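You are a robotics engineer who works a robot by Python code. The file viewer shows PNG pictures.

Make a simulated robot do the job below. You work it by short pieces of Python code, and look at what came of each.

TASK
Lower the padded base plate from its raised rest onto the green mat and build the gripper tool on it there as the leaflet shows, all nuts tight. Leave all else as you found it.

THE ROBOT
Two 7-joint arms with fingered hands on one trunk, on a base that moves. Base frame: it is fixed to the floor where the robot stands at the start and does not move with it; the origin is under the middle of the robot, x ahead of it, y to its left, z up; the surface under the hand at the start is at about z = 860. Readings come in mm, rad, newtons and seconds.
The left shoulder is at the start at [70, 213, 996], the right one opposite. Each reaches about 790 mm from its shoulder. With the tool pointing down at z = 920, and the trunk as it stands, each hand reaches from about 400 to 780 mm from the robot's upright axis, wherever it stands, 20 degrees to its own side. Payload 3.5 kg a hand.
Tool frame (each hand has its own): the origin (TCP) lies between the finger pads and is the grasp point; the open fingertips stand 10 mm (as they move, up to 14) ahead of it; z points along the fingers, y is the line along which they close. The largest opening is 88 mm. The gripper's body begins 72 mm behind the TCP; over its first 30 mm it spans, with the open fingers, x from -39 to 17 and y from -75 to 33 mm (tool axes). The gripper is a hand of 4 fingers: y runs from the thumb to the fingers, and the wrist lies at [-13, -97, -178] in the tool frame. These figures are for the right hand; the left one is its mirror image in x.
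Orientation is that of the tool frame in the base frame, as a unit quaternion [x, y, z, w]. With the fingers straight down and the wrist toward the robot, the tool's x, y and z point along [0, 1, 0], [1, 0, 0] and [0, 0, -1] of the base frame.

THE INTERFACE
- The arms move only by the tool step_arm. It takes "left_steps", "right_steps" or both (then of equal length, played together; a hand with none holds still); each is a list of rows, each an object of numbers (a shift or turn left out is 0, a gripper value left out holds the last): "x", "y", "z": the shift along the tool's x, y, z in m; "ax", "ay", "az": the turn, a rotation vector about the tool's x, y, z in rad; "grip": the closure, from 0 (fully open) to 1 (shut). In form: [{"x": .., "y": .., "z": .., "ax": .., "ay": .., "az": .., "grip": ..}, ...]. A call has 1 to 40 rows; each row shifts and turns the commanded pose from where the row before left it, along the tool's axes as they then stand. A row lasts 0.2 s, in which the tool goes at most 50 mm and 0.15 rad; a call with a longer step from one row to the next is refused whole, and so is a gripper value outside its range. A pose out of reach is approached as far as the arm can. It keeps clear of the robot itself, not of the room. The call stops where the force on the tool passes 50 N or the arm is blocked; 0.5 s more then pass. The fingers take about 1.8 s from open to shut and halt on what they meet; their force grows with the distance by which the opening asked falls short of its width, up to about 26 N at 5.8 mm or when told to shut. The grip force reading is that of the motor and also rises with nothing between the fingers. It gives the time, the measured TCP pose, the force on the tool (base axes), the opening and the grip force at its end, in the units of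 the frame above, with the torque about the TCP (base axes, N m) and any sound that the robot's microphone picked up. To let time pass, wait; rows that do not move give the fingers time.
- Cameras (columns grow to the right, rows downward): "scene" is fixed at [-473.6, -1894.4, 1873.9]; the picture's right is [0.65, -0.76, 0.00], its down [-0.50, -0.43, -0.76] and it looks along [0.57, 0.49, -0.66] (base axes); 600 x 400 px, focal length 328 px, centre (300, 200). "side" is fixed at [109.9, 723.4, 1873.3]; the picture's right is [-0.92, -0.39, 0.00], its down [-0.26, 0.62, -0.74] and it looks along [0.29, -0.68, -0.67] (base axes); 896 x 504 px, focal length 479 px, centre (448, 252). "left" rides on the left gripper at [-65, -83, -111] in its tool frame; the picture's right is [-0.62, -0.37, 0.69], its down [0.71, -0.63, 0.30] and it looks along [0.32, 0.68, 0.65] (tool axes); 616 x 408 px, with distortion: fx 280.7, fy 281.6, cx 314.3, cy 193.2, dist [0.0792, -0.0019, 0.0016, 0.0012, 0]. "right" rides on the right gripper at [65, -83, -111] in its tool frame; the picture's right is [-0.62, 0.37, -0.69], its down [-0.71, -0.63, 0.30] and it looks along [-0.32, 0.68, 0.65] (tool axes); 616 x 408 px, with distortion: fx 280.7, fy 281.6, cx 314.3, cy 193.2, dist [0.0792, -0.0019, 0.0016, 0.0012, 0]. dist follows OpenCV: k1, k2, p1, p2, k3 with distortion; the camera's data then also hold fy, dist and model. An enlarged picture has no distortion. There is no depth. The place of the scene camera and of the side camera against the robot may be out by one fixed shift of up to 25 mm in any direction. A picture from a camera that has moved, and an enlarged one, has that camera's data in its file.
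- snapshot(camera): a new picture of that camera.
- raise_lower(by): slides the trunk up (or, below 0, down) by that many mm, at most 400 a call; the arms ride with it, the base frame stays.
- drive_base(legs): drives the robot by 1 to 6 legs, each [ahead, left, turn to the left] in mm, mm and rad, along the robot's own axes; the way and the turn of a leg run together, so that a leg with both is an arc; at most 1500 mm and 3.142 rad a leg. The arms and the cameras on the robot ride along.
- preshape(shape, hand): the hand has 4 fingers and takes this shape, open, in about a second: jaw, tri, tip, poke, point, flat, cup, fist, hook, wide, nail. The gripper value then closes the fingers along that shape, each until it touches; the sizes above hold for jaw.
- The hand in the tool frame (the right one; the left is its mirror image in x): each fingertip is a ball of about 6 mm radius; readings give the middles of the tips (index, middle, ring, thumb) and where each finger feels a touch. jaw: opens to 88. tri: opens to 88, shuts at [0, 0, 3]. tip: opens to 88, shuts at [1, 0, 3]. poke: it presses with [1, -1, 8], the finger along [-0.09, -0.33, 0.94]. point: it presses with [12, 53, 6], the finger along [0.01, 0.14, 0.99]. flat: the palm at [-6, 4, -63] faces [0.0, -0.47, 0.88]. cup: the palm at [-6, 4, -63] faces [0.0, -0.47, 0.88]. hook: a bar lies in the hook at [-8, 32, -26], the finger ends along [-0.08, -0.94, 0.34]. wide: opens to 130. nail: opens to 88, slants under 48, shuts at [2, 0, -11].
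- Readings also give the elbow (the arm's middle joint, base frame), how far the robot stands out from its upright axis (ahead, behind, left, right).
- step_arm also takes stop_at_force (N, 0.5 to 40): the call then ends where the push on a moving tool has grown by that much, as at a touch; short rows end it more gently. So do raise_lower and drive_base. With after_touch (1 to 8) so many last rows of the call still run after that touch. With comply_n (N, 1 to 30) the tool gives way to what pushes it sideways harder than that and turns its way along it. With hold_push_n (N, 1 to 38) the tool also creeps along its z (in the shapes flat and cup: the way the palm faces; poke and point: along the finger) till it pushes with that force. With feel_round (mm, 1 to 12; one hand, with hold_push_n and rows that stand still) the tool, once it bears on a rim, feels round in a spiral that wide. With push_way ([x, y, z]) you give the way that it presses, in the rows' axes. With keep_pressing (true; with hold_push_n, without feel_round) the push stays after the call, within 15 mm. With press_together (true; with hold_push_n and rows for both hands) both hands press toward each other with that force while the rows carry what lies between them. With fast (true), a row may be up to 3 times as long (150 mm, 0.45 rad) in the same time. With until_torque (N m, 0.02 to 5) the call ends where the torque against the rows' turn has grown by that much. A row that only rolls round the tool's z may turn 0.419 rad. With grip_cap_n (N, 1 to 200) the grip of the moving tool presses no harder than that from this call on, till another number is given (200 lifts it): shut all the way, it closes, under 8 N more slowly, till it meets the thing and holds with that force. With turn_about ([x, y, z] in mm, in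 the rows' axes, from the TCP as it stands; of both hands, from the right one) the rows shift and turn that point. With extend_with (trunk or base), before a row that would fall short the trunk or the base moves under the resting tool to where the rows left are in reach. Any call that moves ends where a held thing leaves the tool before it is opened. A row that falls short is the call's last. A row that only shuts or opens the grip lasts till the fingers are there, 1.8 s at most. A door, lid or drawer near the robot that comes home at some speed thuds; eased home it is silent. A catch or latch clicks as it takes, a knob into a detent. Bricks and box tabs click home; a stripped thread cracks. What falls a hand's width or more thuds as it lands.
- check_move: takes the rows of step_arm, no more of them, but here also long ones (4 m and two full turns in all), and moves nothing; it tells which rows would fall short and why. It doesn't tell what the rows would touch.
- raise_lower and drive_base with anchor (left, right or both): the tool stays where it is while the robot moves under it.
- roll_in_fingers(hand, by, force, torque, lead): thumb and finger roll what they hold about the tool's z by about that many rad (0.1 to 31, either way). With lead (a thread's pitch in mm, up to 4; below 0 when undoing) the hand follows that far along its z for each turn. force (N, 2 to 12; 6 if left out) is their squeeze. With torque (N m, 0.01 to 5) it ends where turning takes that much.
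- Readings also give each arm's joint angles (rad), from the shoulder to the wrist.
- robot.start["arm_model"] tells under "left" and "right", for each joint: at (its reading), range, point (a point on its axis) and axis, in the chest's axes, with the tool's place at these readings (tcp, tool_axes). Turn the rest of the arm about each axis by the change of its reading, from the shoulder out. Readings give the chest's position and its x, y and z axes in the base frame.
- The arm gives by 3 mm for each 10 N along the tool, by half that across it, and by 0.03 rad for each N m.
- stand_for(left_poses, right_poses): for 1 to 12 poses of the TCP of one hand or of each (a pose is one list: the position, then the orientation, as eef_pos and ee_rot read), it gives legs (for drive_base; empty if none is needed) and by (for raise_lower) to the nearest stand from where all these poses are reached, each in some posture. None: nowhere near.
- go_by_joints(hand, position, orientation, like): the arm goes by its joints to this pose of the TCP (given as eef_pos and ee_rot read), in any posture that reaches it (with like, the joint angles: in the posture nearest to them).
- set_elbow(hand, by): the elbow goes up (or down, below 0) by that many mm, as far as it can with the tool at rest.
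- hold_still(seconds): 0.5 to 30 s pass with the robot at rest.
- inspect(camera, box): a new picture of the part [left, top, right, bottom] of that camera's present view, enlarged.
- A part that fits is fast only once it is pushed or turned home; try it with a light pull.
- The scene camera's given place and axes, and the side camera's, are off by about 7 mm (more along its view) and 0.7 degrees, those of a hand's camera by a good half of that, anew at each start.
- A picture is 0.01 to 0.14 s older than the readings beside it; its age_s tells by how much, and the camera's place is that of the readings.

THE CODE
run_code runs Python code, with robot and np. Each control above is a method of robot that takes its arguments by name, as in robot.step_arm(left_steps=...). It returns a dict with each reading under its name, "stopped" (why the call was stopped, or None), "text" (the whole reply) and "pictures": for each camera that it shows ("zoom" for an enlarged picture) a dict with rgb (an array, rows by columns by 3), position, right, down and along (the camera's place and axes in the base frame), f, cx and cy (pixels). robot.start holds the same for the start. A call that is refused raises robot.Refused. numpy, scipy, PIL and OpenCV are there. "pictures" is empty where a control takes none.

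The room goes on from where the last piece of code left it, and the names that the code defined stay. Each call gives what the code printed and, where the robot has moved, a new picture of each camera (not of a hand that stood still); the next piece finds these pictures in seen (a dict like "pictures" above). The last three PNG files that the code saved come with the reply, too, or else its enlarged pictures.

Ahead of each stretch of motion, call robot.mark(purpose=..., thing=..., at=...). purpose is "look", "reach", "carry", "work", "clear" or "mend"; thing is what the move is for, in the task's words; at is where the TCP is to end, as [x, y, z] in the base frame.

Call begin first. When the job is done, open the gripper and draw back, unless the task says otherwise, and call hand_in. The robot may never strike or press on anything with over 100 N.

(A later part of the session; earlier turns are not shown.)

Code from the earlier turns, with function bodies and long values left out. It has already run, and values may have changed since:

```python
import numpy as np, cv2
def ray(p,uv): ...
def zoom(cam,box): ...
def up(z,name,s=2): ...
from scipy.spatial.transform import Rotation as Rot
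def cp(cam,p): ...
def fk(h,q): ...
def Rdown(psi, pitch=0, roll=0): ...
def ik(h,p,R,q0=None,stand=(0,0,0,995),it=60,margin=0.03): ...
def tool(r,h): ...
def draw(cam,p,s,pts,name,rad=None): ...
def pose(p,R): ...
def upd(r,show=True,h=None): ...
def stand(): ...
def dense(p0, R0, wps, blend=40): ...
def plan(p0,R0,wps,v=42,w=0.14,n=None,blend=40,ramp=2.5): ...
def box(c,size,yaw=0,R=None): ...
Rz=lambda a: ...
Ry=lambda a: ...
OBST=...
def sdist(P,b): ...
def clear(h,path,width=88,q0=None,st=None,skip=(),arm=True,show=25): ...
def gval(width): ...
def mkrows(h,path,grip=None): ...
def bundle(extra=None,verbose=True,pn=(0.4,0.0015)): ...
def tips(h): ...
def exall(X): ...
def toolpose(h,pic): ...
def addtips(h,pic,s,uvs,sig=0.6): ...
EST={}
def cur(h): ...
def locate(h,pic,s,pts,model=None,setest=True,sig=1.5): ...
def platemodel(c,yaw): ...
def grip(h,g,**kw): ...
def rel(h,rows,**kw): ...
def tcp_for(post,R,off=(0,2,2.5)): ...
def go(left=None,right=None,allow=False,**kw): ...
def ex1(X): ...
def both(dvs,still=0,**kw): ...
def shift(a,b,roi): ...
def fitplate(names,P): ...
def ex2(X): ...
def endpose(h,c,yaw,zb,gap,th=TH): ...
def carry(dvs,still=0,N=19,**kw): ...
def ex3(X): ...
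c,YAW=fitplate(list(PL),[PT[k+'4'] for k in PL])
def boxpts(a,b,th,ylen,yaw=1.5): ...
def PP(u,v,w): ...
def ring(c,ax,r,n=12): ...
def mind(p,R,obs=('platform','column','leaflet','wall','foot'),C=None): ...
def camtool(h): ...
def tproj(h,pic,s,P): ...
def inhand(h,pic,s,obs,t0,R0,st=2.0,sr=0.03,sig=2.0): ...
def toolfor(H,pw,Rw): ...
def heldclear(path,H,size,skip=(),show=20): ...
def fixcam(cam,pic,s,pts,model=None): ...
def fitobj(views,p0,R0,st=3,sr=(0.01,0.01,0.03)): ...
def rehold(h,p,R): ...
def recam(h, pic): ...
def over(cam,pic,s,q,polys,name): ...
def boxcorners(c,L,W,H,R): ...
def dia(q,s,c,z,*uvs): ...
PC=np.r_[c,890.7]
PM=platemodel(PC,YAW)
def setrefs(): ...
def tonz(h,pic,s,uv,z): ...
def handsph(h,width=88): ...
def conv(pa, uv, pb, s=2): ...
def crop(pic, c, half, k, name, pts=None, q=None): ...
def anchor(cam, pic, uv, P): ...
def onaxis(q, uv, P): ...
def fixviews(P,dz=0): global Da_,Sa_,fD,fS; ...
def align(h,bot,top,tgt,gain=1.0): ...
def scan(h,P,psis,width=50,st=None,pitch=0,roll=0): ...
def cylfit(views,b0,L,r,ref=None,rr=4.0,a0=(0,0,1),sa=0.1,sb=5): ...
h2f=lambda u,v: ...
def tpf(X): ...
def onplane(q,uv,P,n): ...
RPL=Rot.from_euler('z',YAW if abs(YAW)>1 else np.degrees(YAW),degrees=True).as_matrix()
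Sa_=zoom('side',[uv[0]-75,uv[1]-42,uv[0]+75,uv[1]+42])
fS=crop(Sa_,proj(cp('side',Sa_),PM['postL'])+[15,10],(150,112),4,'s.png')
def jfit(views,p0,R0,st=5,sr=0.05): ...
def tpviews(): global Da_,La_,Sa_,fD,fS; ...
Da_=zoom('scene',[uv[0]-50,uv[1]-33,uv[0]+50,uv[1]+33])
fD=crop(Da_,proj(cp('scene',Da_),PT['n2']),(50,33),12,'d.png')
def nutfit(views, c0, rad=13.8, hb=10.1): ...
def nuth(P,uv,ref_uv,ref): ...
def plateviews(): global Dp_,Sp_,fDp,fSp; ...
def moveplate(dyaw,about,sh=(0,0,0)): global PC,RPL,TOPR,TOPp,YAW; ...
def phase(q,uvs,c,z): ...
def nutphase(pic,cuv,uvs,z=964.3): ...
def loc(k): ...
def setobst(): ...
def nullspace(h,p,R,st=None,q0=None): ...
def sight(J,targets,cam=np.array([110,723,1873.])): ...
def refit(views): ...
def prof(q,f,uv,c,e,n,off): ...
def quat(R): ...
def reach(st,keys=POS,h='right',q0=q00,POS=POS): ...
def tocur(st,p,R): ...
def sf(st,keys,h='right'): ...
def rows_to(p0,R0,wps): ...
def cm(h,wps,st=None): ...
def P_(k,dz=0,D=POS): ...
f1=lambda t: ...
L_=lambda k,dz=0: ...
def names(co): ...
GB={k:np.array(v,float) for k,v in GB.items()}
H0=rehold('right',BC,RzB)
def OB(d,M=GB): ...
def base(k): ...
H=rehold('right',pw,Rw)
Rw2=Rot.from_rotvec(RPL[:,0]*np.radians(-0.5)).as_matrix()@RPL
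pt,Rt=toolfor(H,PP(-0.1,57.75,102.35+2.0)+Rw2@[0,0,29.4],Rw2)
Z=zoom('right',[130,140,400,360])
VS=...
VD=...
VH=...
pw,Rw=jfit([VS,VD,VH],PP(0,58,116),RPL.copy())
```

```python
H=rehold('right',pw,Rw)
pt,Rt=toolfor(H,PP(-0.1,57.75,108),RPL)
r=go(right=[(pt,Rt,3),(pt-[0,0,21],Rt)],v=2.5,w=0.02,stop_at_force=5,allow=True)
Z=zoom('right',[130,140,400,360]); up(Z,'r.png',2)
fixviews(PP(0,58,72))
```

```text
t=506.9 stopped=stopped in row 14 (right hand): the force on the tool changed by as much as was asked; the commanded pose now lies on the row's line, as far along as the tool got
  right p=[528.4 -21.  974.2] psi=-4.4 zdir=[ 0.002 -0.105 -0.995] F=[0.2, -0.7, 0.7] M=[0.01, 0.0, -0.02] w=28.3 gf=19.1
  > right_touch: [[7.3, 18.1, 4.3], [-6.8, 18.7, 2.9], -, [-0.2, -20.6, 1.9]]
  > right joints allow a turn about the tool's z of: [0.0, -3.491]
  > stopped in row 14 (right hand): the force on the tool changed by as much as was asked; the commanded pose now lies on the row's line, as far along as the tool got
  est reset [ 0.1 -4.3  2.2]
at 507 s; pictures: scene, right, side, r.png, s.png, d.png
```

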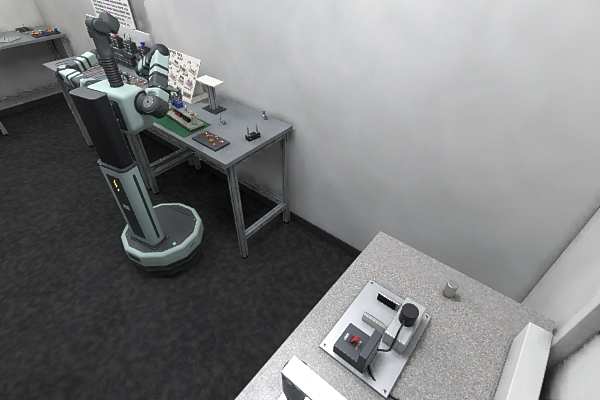

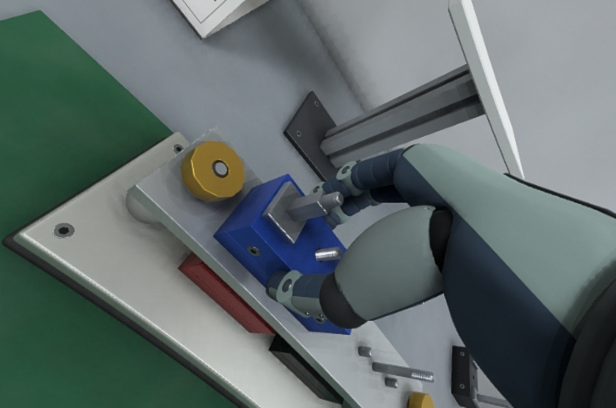

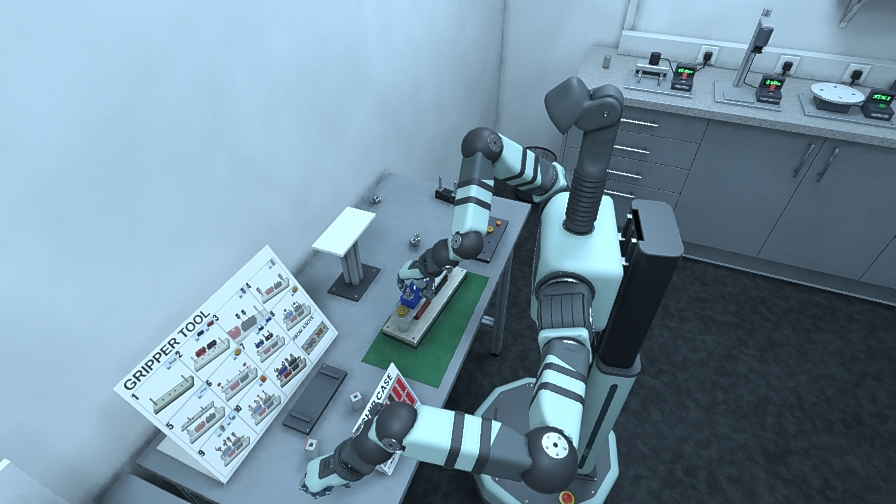

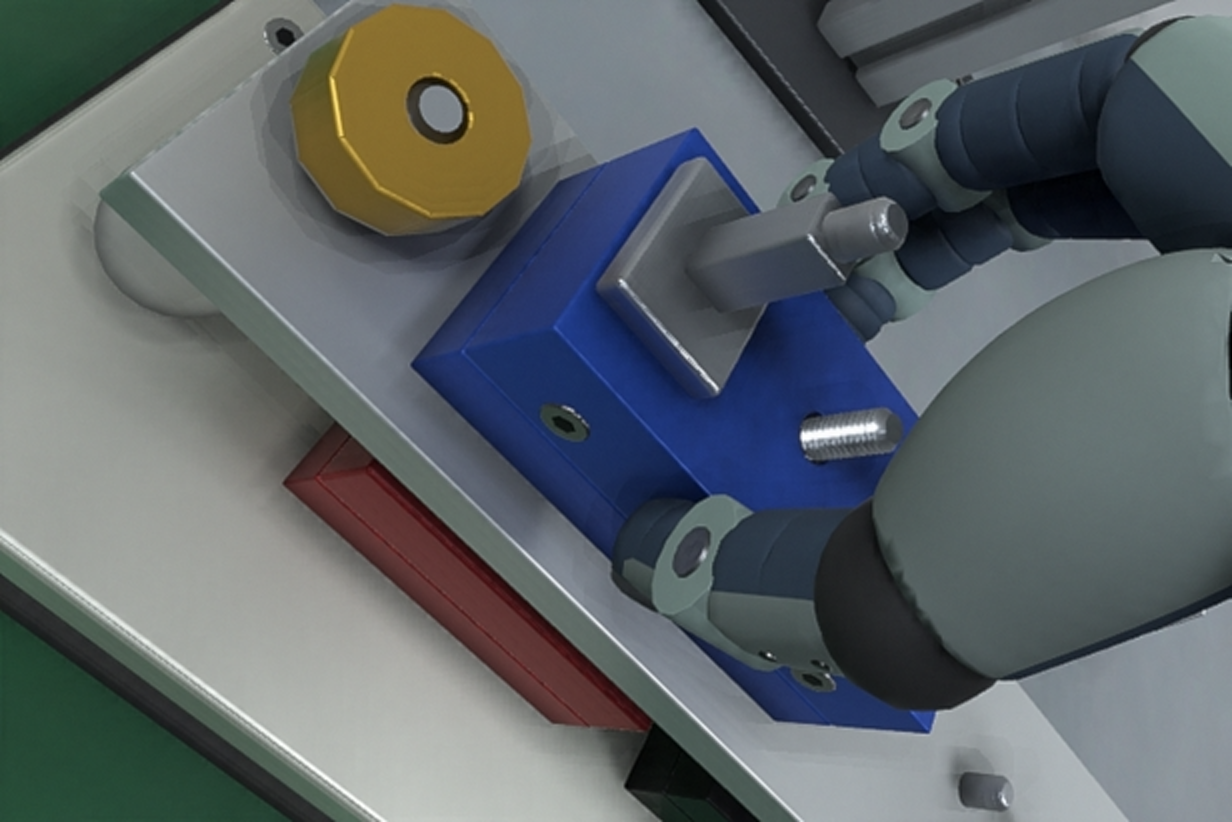

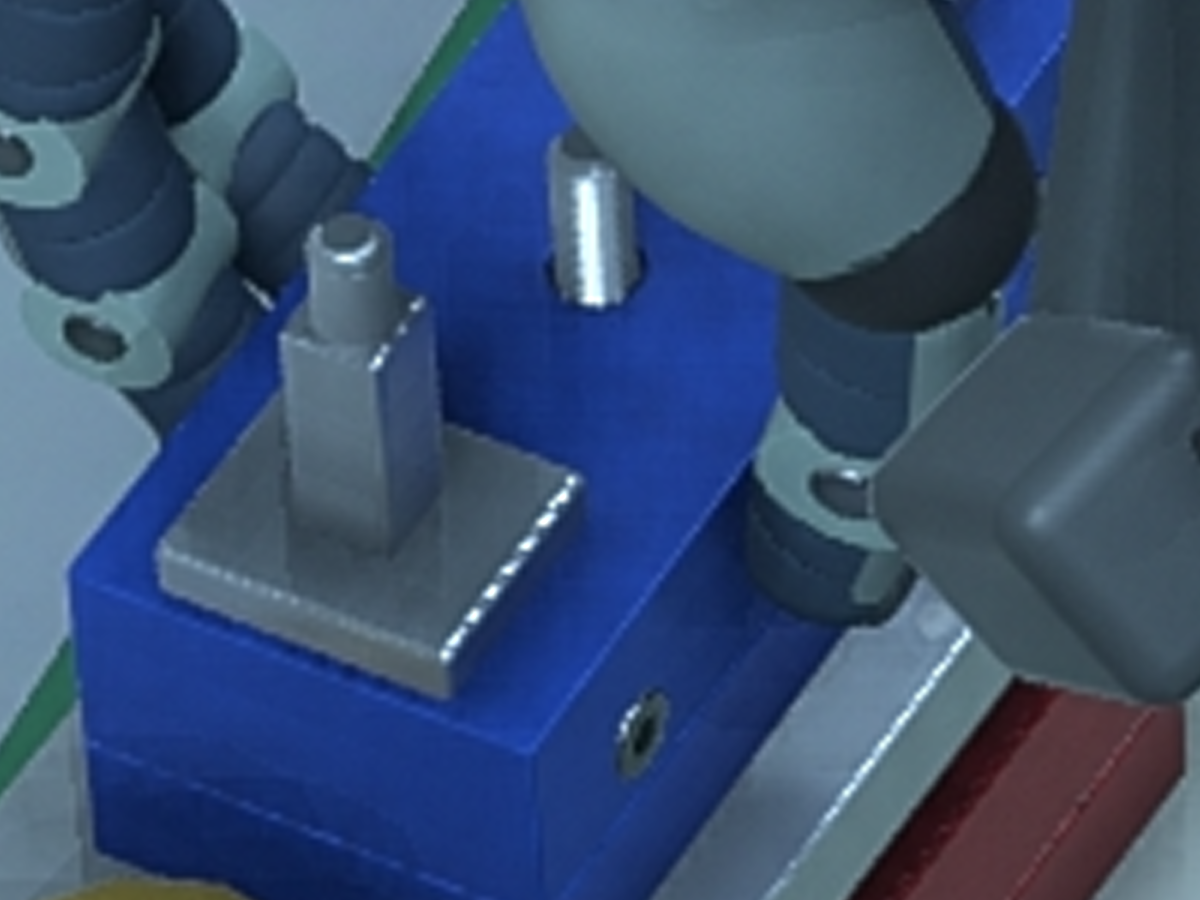

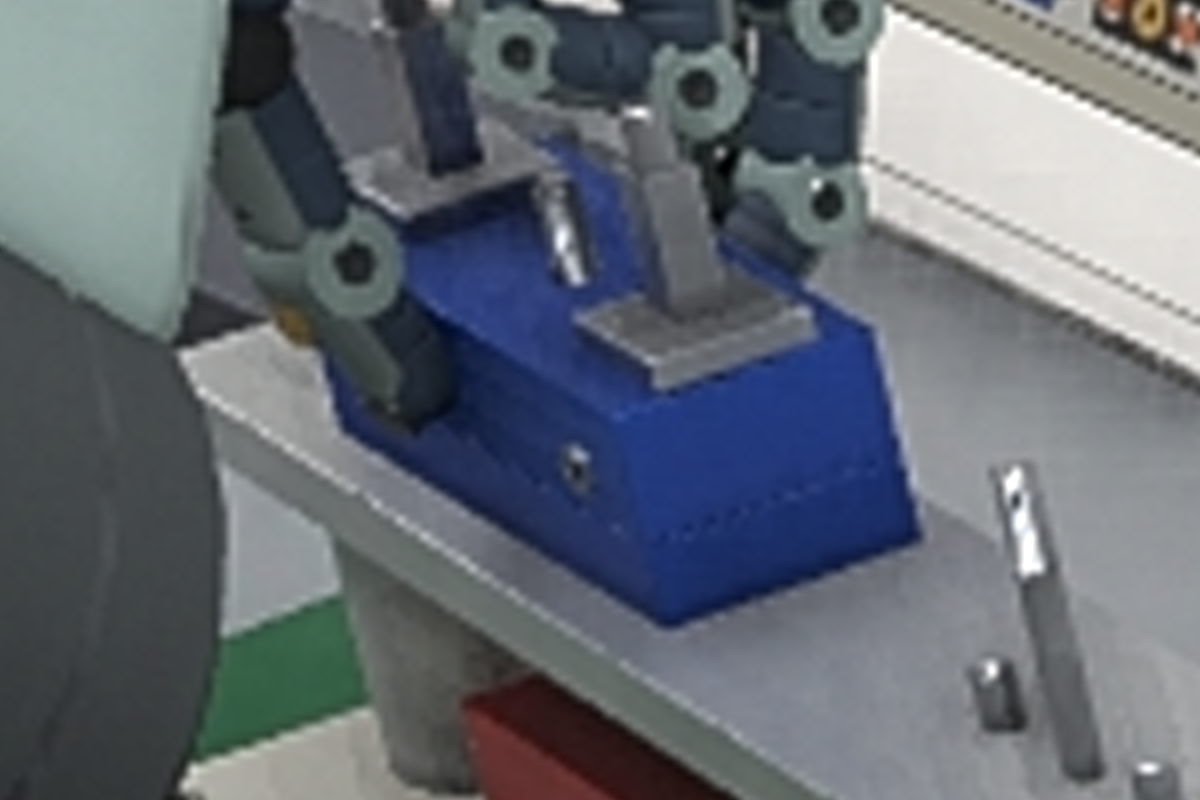

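```python
VS=(cp('side',Sa_),fS,OB({'tFL':(69,576),'tNL':(533,755),'bFL':(95,848),'scrL':(642,733),'tipL':(348,232)}),[('TtsL',(589,150))],0.25,0.6,0.0003)
VD=(cp('scene',Da_),fD,OB({'tNR':(620,413),'tFR':(874,325),'bNR':(668,628),'bFR':(921,538),'tipR':(646,113)}),[('TdC',(991,662)),('TtsR',(1013,468)),('TtsL',(553,180))],0.35,1.5,0.001)
VH=(cp('right',Z),h2f,OB({'tNL':(555,325),'tFL':(696,128),'bNL':(412,364),'tipL':(889,222),'scrL':(564,423),'bNR':(777,719),'tNR':(930,732)}),[('postL',(441,109)),('TNL',(131,171)),('TdC',(1003,794)),('p_BL',(284,37)),('TtsL',(892,430))],0.25,3,0.004)
pw,Rw=jfit([VS,VD,VH],PP(0,58,89.5),RPL.copy())
BLp,BLR=pw,Rw
PM['BtipL']=pw+Rw@GB['tipL']; PM['BtipR']=pw+Rw@GB['tipR']
q=locate('right',Z,2,{'postL':(441,109),'TNL':(131,171),'TdC':(1003,794),'TtsL':(892,430),'BtipL':(889,222)},model=PM)
OBST['blueG']=box(PP(0,57.75,75),(37.7,83.4,30),YAW); OBST['BtipL']=box(PP(0,88.9,106),(8,8,33),YAW); OBST['BtipR']=box(PP(0,26.6,106),(8,8,33),YAW)
Rk=Rdown(-99); KC=np.array([667.4,-564,891.]); pk=KC+[0,0,-4.5]-Rk@np.array([-5.5,-0.3,0])
p,R=cur('right')
W=[(p+[0,0,70],R,25),(np.array([600,-270,1050.]),Rdown(-45),120),(pk+[0,0,135],Rk,40),(pk+[0,0,78],Rk)]
path=plan(p,R,W); print(len(path)); clear('right',path,54); print(f1(cm('right',W+[(pk,Rk)])))
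```

```text
view 0 [-0.2 -0.4  0.1 -0.2  0.1  0.   0.   0.1 -0.1  0.6  0.  -0. ] shift [ 0.1  0.3 -0.3] [0.01 0.   0.  ]
   view 1 [-0.6  0.4  0.2  0.2  0.1  0.1  0.6  0.1 -0.2 -0.8 -0.1 -0.1 -0.1 -0.4
 -0.   0.4] shift [-0.2 -0.1  0.3] [-0.01 -0.01  0.01]
   view 2 [-0.   0.3 -0.  -0.2 -0.1  0.2  0.3 -0.2  0.1 -0.  -0.3  0.1  0.  -0.1
  0.1  0.1 -0.1  0.   0.2 -0.   0.2  0.  -0.4 -0.1] shift [-0.1  0.3 -0.6] [-0.24 -0.03  0.11]
obj in plate frame [ 0.22 57.65 89.81] rot vs R0 (world axes) deg [-0.18  0.09  1.19] sd [0.17 0.19 0.22] [0.18 0.19 0.18]
right shift [-0.   0.2 -0.2] [-0.12  0.07  0.11] res 2.5 tool [528.3 -18.1 974.9] reading [528.4, -21.0, 974.2]
19
right ikerr 0.2 {'studL': (23, 'tip', 0), 'blueG': (9, 'tip', 0), 'BtipL': (24, 'finger', 0), 'BtipR': (12, 'curl', 0)}
every row is in reach
at 507 s; pictures: scene, side
```

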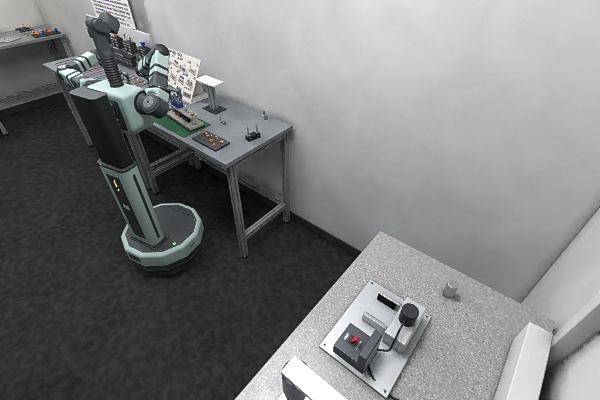

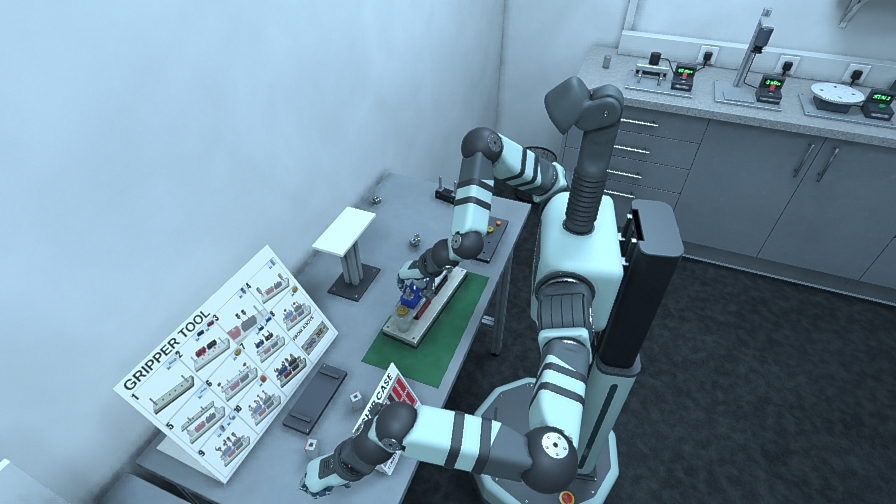

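```python
robot.mark(purpose='clear',thing='blue gripper block',at=(p+[0,0,70]).round(1).tolist())
r=grip('right',gval(52))
robot.mark(purpose='reach',thing='black gripper block',at=pk.round(1).tolist())
W=[(p+[0,0,70],R,25),(np.array([600,-270,1050.]),Rdown(-45),120),(pk+[0,0,125],Rk,40),(pk+[0,0,48],Rk)]
r=go(right=W,gr=lambda u:gval(52))
Z=zoom('right',[130,140,400,360]); up(Z,'r.png',2)
fixviews(KC,35)
```

```text
t=508.3 stopped=None
  right p=[528.3 -21.4 974.1] psi=-4.3 zdir=[ 0.003 -0.106 -0.994] F=[0.6, -0.7, -0.8] M=[0.01, 0.04, 0.0] w=51.6 gf=0.2
  > left_mean force: [0.08, -0.26, -0.01]
  > right_mean force: [0.12, 0.33, 0.3]
  > right joints allow a turn about the tool's z of: [0.0, -3.491]
  tips [[6.2, 32.3, 4.1], [-6.4, 32.7, 3.7], [-20.9, -5.6, -48.6], [-0.5, -32.5, 1.9]]
t=513.1 stopped=None
  right p=[ 667.8 -568.   932.2] psi=-99.1 zdir=[ 0.004 -0.002 -1.   ] F=[0.1, -1.1, 0.1] M=[0.03, 0.01, 0.03] w=52.2 gf=0.0
  > right joints allow a turn about the tool's z of: [0.698, -5.411]
  est reset [-5.  -2.8 -2.3]
at 513 s; pictures: scene, right, side, r.png, s.png, d.png
```

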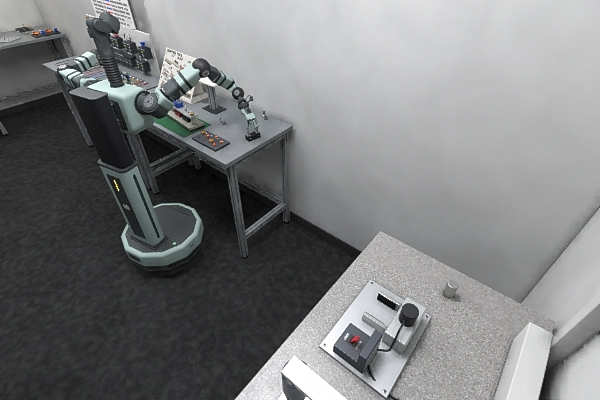

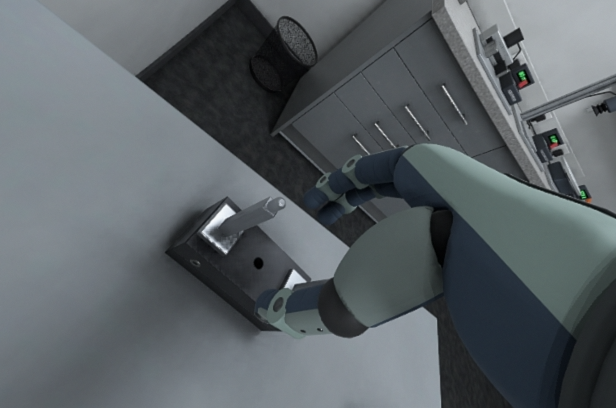

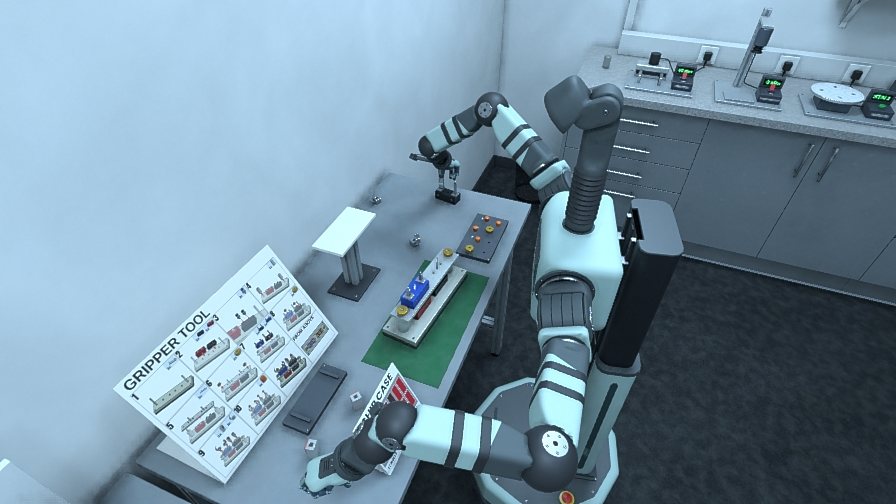

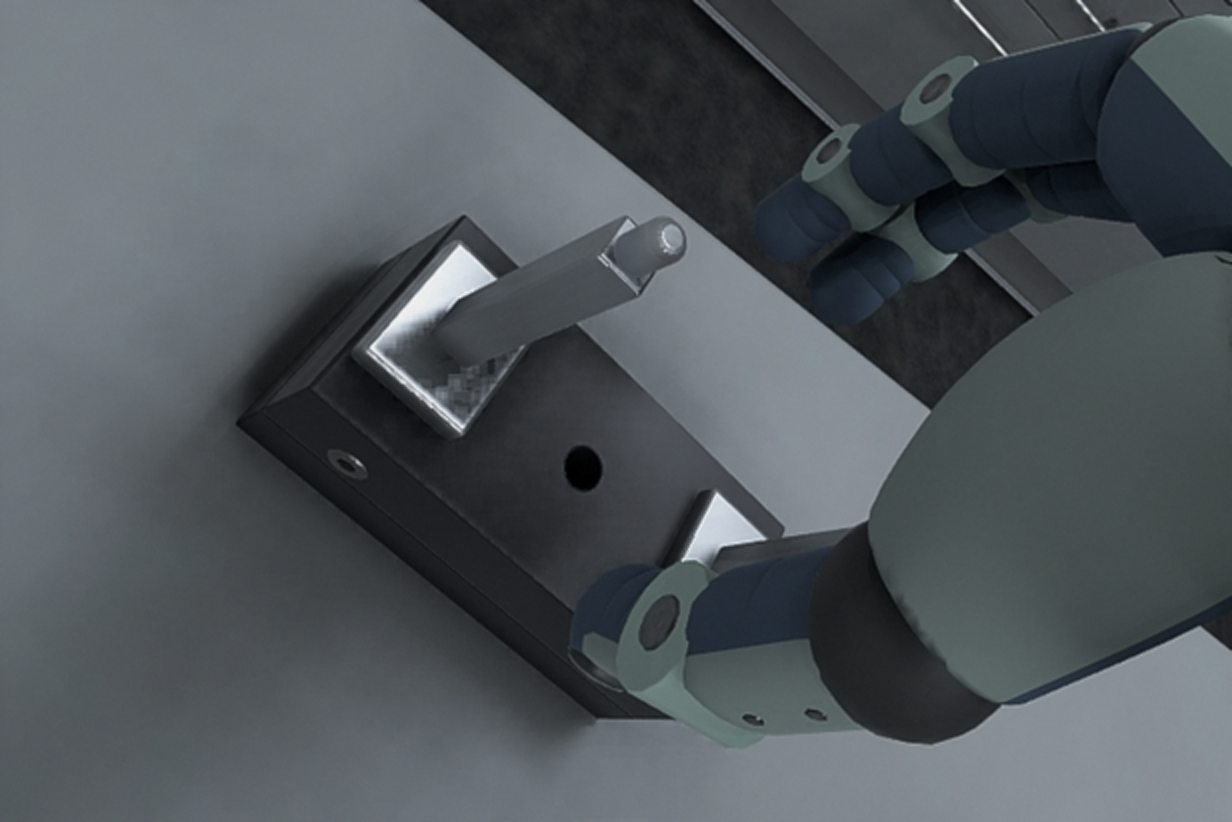

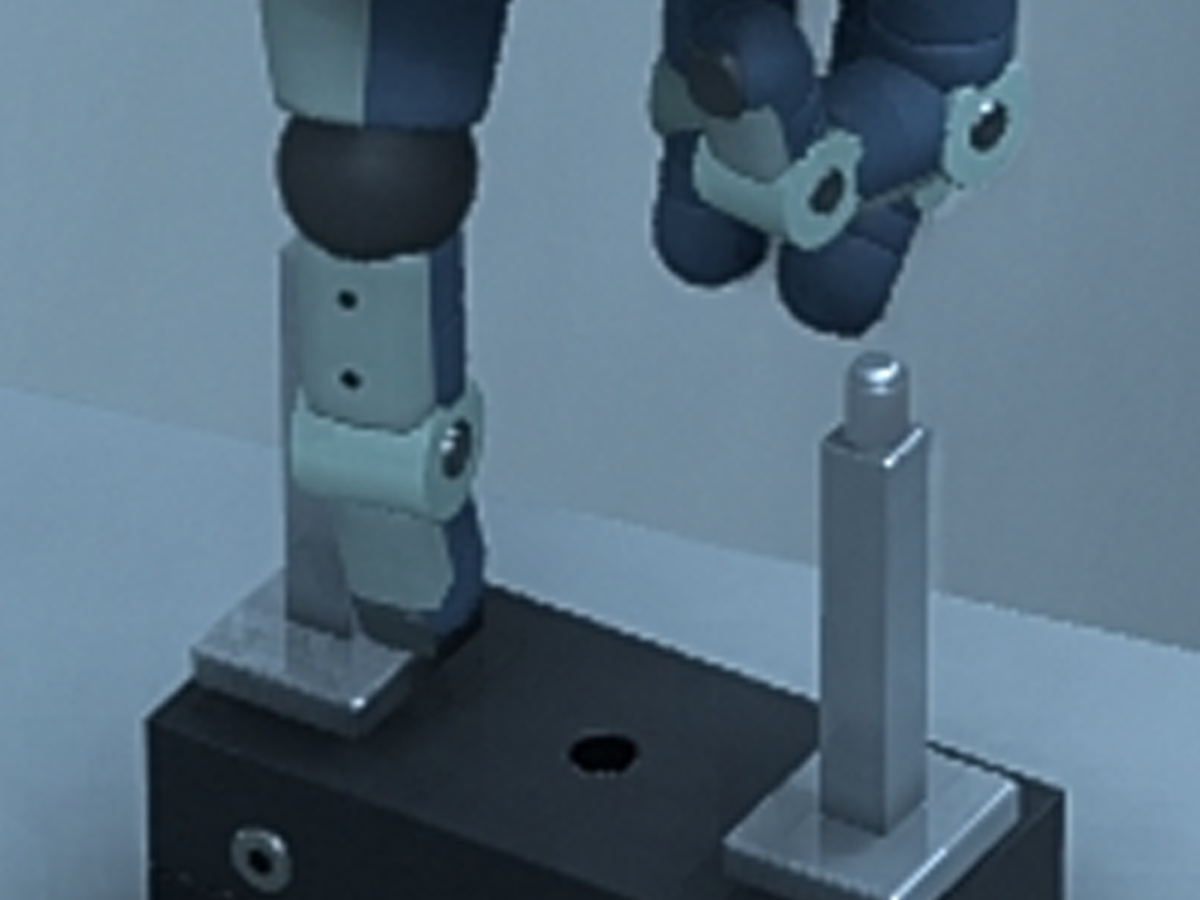

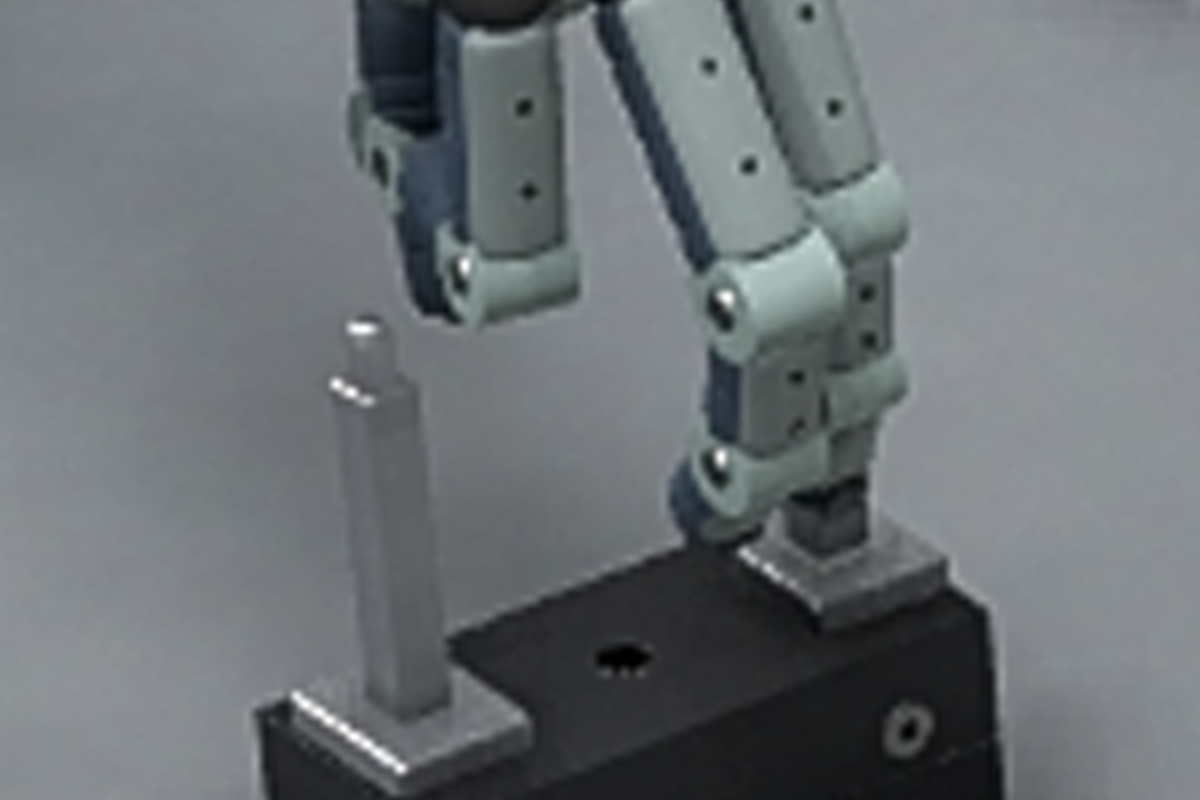

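```python
GK=dict(GB); GK['tipL']=np.array([0,31.1,56.4]); GK['tipR']=np.array([0,-31.1,56.4])
RzK=Rot.from_euler('z',-99,degrees=True).as_matrix()
obs={'hole':(583,468),'tNL':(311,389),'tFL':(465,214),'bNL':(236,423),'tipL':(671,238),'scrL':(347,464),'bNR':(598,717),'tFR':(786,529)}
Hk=inhand('right',Z,2,OB(obs,GK),*rehold('right',KC,RzK),st=5)
p,R=cur('right'); print(Rot.from_matrix(R@Hk[1]).as_euler('zyx',degrees=True))
RzK=Rot.from_euler('z',Rot.from_matrix(R@Hk[1]).as_euler('zyx')[0]).as_matrix()
q=locate('right',Z,2,obs,model={k:KC+RzK@v for k,v in GK.items()})
qS=anchor('side',Sa_,fS(603,753),KC); qD=anchor('scene',Da_,fD(624,659),KC)
p,R=cur('right')
def tri2(a,b):
    A=np.zeros((3,3)); B=np.zeros(3)
    for o,d in (a,b):
        d=d/np.linalg.norm(d); M_=np.eye(3)-np.outer(d,d); A+=M_; B+=M_@o
    return np.linalg.solve(A,B)
for s_,d_ in (((828,191),(378,160)),((988,124),(462,271)),((877,363),(367,325))):
    X=tri2(ray(qS,np.array(fS(*s_))),ray(qD,np.array(fD(*d_)))); print(X.round(1),(R.T@(X-p)).round(1))
```

```text
inhand t [-2.  -2.4 42.4] rot [-0.1  0.2 -0.1] res px [ 0.  0. -1. -1.  1. -0. -1.  0. -0.  0.  2.  1. -0.  1. -0. -1.]
[-9.89392751e+01 -2.11053701e-01 -9.15736378e-02]
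right shift [0.8 0.7 0.6] [ 0.02  0.01 -0.07] res 1.3 tool [ 669.  -566.6  933.5] reading [667.8, -568.0, 932.2]
[ 641.6 -558.2  966.9] [-28.3  -4.  -33.5]
[ 634.3 -580.3  963. ] [-32.2  18.9 -29.6]
[ 636.7 -559.3  947.7] [-33.1  -2.2 -14.3]
at 513 s; pictures: none, as the robot has not moved
```

```python
Rk=Rdown(-98.9); pk=KC+[0,0,-4.8]-Rk@np.array([-5.3,0,0])
r=go(right=[(pk+[0,0,36],Rk,6),(pk,Rk)],v=8,stop_at_force=2.5,allow=True)
Z=zoom('right',[160,140,400,340]); up(Z,'r.png',2)
fixviews(KC,35)
```

```text
t=515.7 stopped=None
  right p=[ 674.7 -565.2  884.9] psi=-98.9 zdir=[ 0.004 -0.002 -1.   ] F=[0.0, 0.2, 0.1] M=[0.0, -0.02, -0.02] w=52.2 gf=0.1
  > right joints allow a turn about the tool's z of: [2.094, -5.411]
at 516 s; pictures: scene, right, side, r.png, s.png, d.png
```

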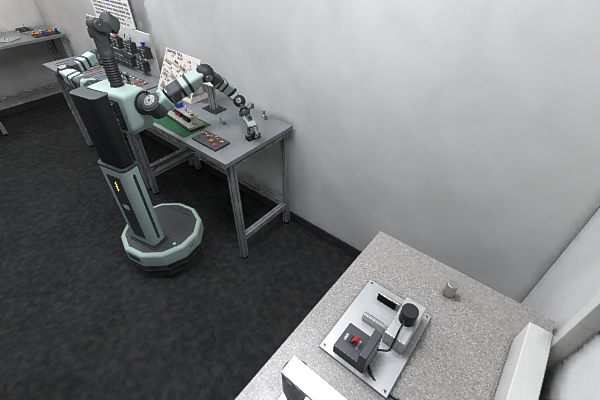

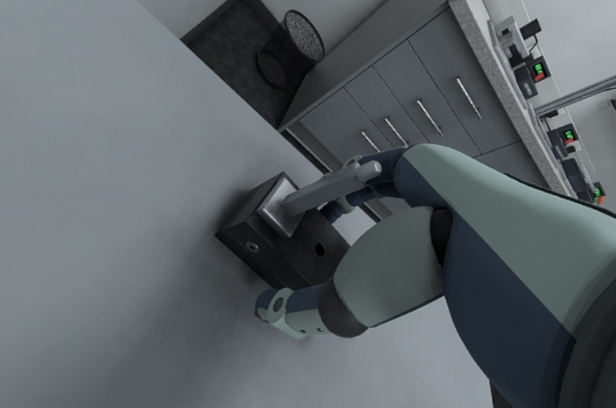

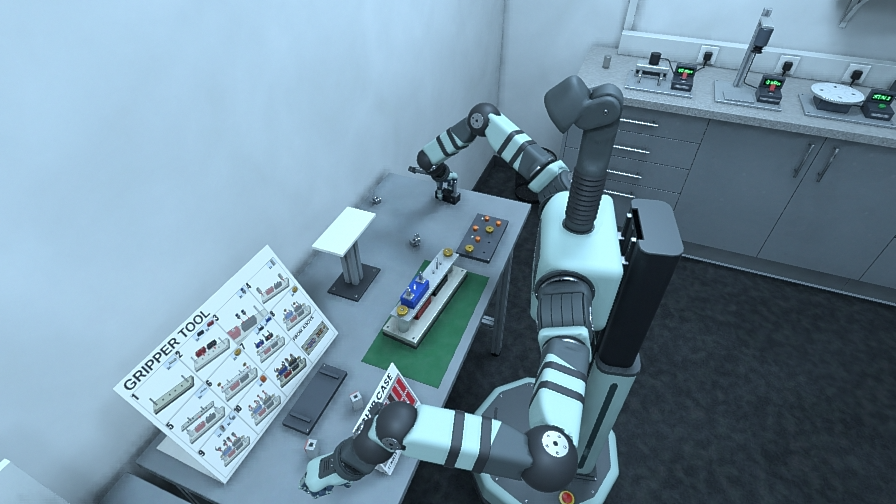

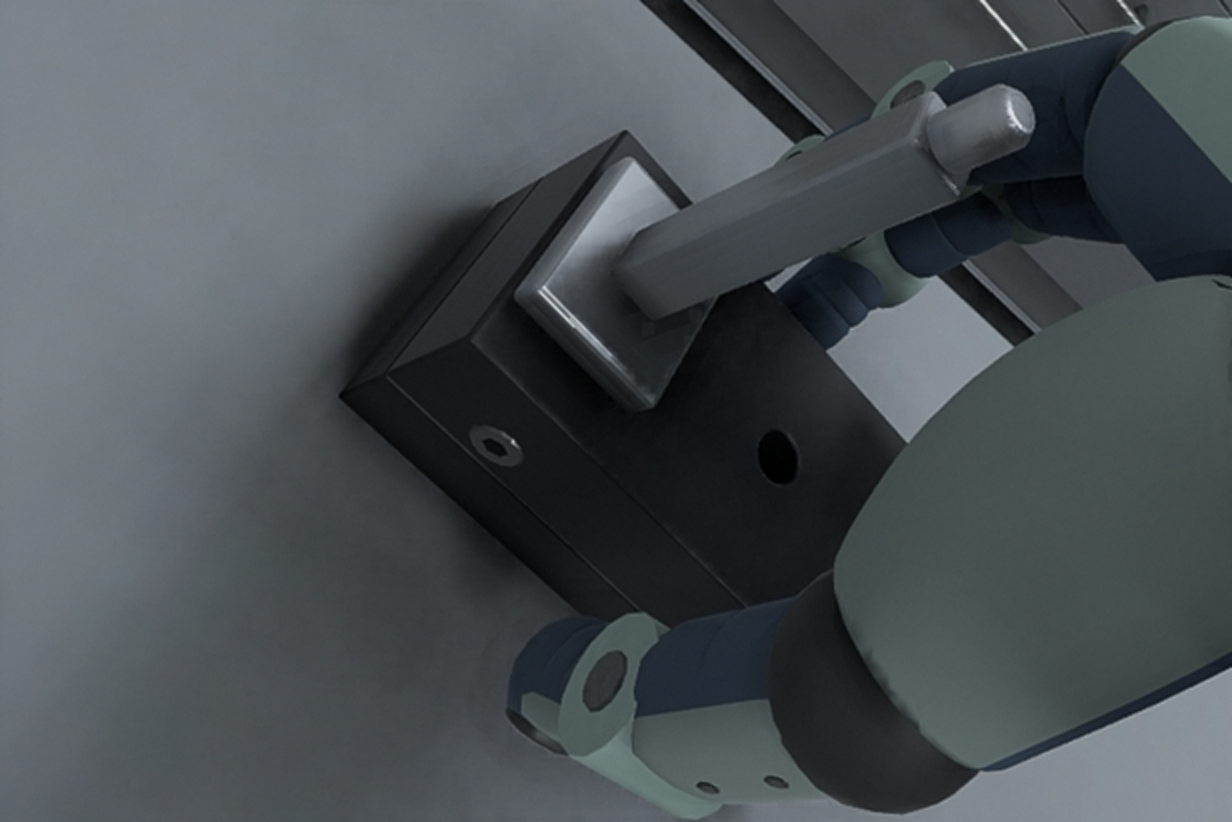

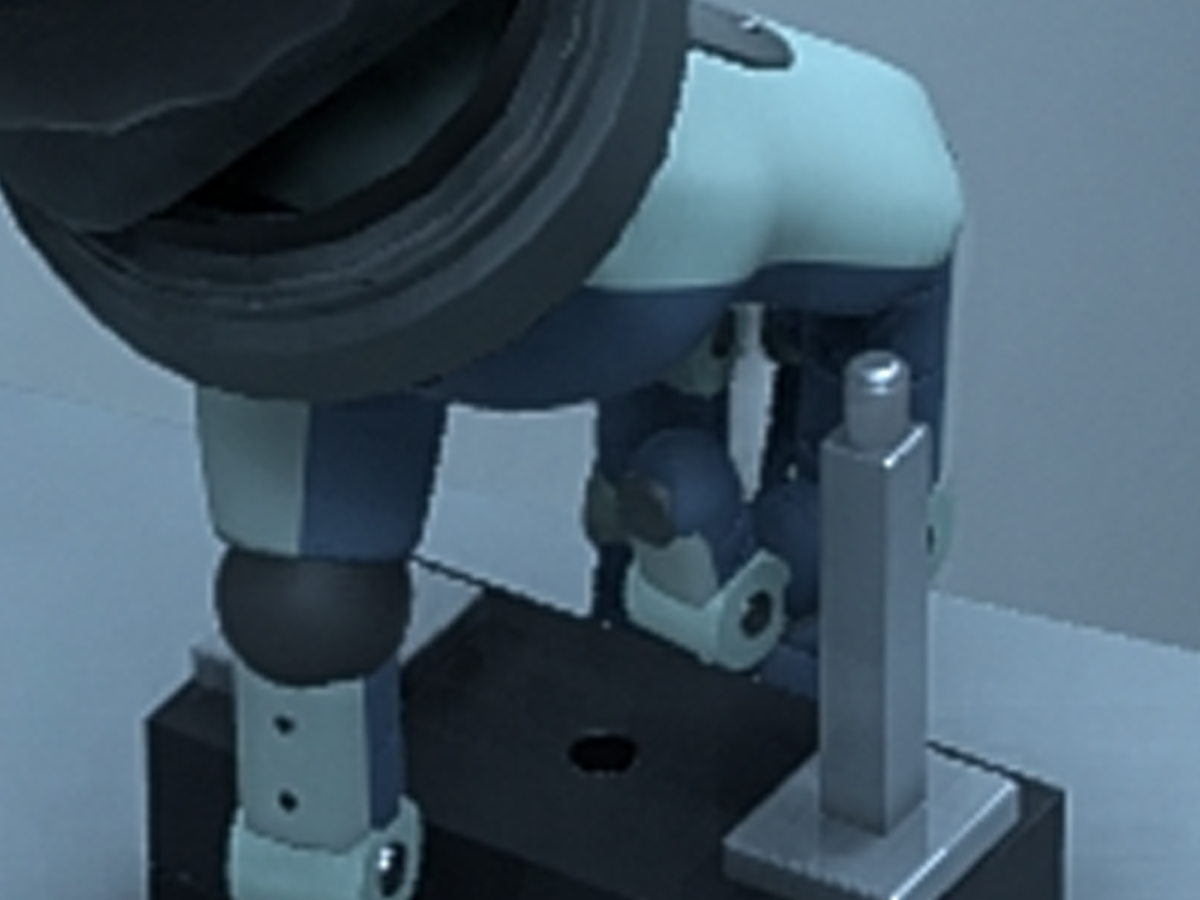

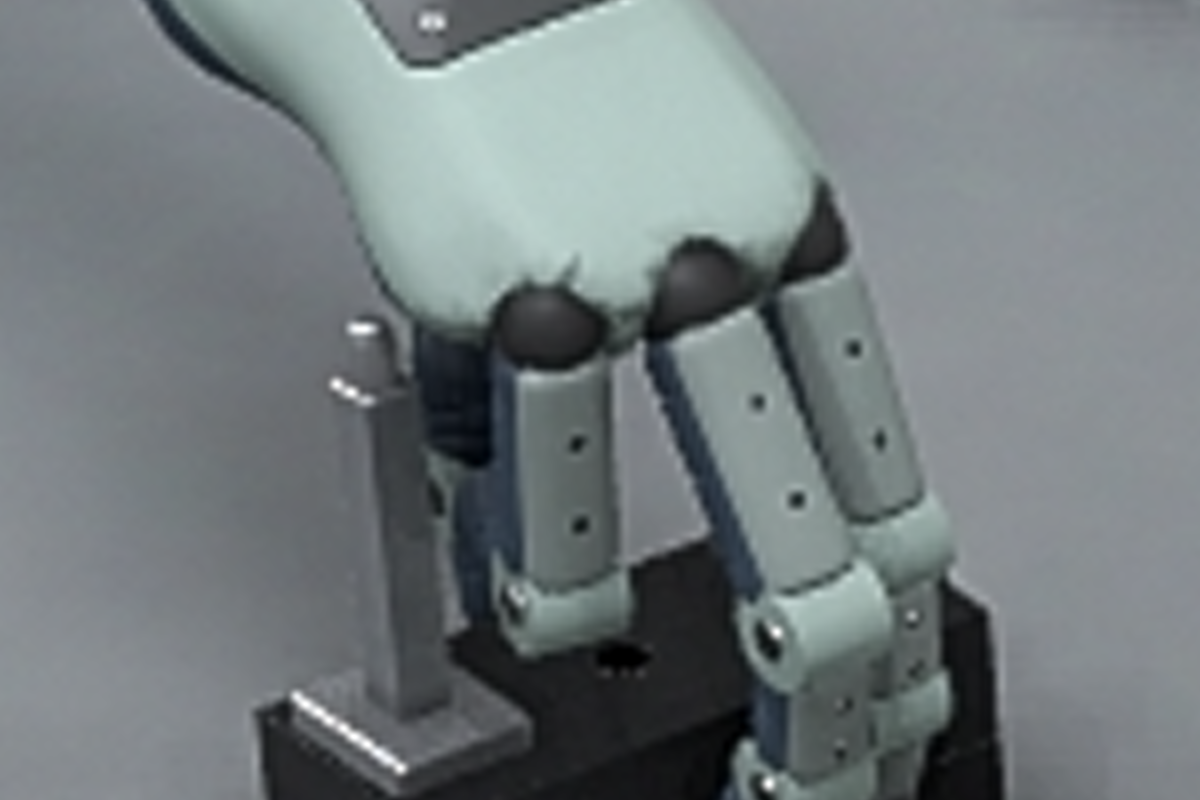

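```python
obs={'hole':(779,457),'tNL':(470,339),'tFL':(625,129),'bNL':(339,396),'tipL':(1017,111),'scrL':(496,446)}
q=locate('right',Z,2,obs,model={k:KC+RzK@v for k,v in GK.items()})
H0=rehold('right',KC,RzK); print(H0[0])
p,R=cur('right')
r=upd(robot.step_arm(right_steps=[dict(y=float(H0[0][1])/1000,grip=gval(44))]),True,'right'); EST['right']=(p+R[:,1]*H0[0][1],R)
r=grip('right',gval(24),grip_cap_n=24)
H0=rehold('right',KC,RzK)
Z=zoom('right',[160,140,400,340]); up(Z,'r.png',2)
```

```text
right shift [ 0.9 -1.1 -0.4] [-0.05 -0.01 -0.04] res 1.6 tool [ 674.6 -563.4  885.4] reading [674.7, -565.2, 884.9]
[-6.95676997  1.7591063  -5.61929202]
t=516.4 stopped=None
  right p=[ 674.1 -565.7  884.8] psi=-99.1 zdir=[ 0.004 -0.    -1.   ] F=[0.4, -0.7, -0.3] M=[-0.03, 0.01, -0.01] w=40.9 gf=0.1
  > right joints allow a turn about the tool's z of: [2.094, -5.411]
t=517.7 stopped=None
  right p=[ 674.1 -565.8  884.6] psi=-98.9 zdir=[ 0.004 -0.002 -1.   ] F=[-0.1, 0.4, 0.4] M=[0.0, 0.0, -0.05] w=30.1 gf=24.0
  > left_mean force: [0.1, -0.08, 0.02]
  > right_mean force: [-0.02, -0.19, 0.06]
  > right_touch: [[6.6, 18.5, 2.7], [-6.5, 19.3, 2.9], -, [0.2, -18.5, 1.5]]
  > right joints allow a turn about the tool's z of: [2.094, -5.411]
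  tips [[6.7, 22.5, 2.5], [-7.2, 23.1, 3.5], [-20.5, -6.0, -51.3], [-0.1, -21.7, 1.5]]
at 518 s; pictures: scene, right, side, r.png
```

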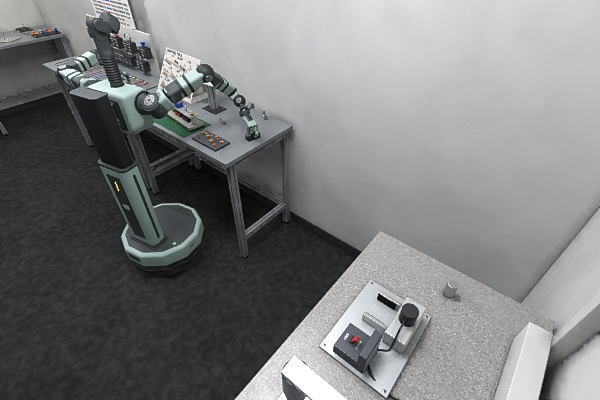

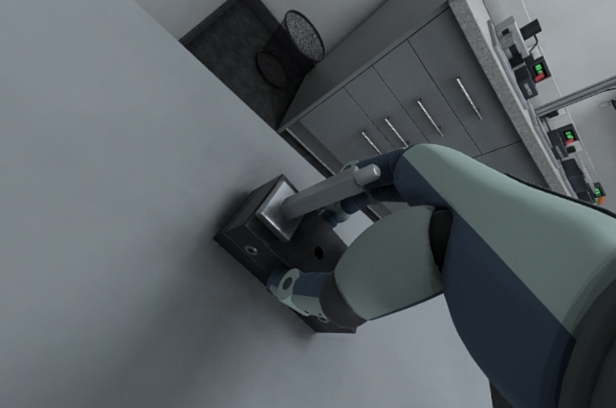

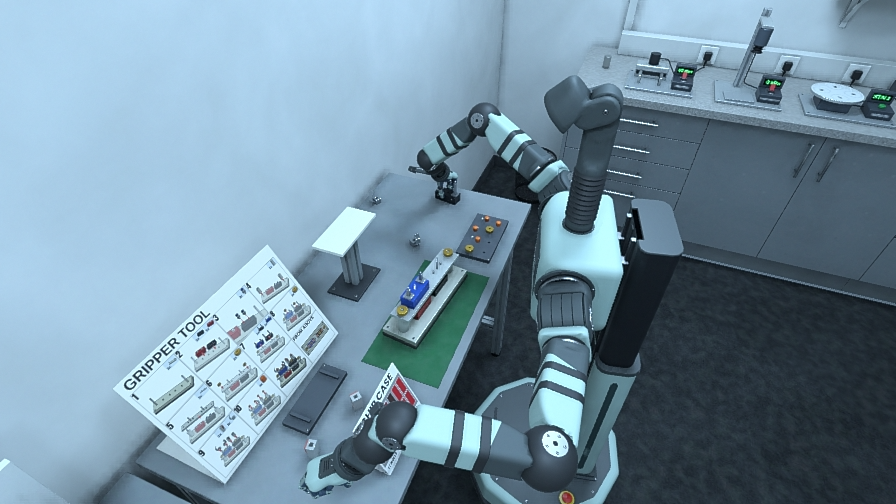

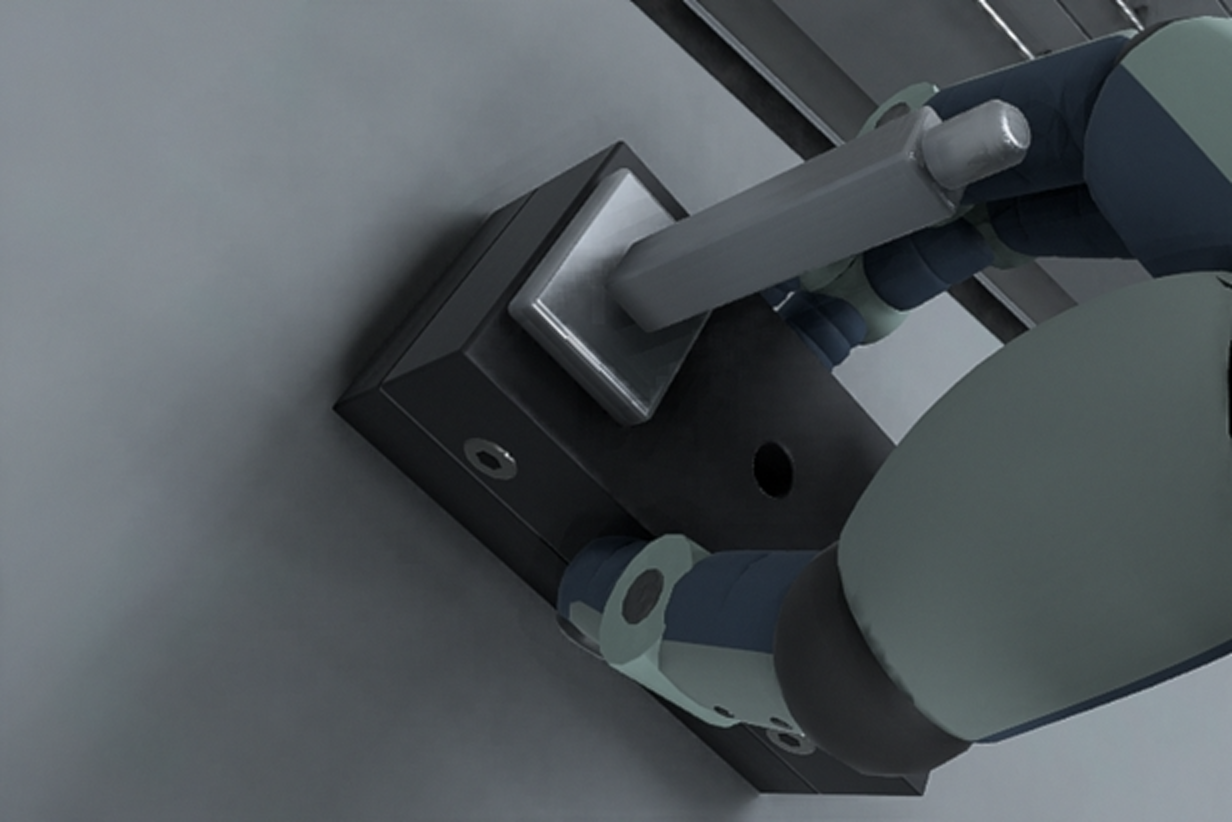

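```python
H=inhand('right',Z,2,OB({'hole':(774,469),'tNL':(464,351),'tFL':(620,140),'bNL':(333,407),'tipL':(1013,127),'scrL':(490,459),'bNR':(759,793),'tNR':(922,795)},GK),*H0)
Rs=Rot.from_rotvec([0,np.radians(4.5),0]).as_matrix(); piv=np.array([0,0,2.5]); Hs=(piv+Rs@(H[0]-piv)+[0,0,1],Rs@H[1])
robot.mark(purpose='carry',thing='black gripper block',at=toolfor(Hs,PP(-0.1,-58.25,89.45),RPL)[0].round(1).tolist())
pt,Rt=toolfor(Hs,PP(-0.1,-58.25,102.35+7+29.4),RPL); print(pt)
for k in('blackG','kt1','kt2'): OBST.pop(k,None)
p,R=cur('right')
W=[(p+[0,0,70],R,40),(np.array([600,-330,1040.]),Rdown(-45),120),(pt+[10,-25,20],Rt,25),(pt,Rt)]
path=plan(p,R,W,v=32,w=0.12); print(len(path)); clear('right',path,38); heldclear(path,(H[0]+H[1]@[0,0,-29.4],H[1]),(37.7,83.4,30))
r=go(right=W,v=32,w=0.12)
Z=zoom('right',[130,140,400,360]); up(Z,'r.png',2)
fixviews(PP(0,-58,105))
```

```text
inhand t [-7.5  0.5 -4.7] rot [0.4 0.3 0.1] res px [-1. -0. -1. -1.  2. -0. -1.  1. -0.  0.  1.  0.  1.  0. -0. -0.]
[ 517.97470596 -133.75165969 1025.69092824]
19
right ikerr 0.3 {}
held {'table': (12, 0), 'studR': (9, 18)}
t=522.1 stopped=None
  right p=[ 520.  -136.9 1027.7] psi=-4.7 zdir=[ 0.001 -0.078 -0.997] F=[0.1, -0.5, -2.0] M=[0.03, 0.01, 0.0] w=29.6 gf=24.2
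  > right_touch: [[6.6, 18.7, 2.8], [-7.4, 19.0, 3.1], -, [0.5, -19.1, 2.5]]
  > right joints allow a turn about the tool's z of: [0.873, -3.84]
at 522 s; pictures: scene, right, side, r.png, s.png, d.png
```

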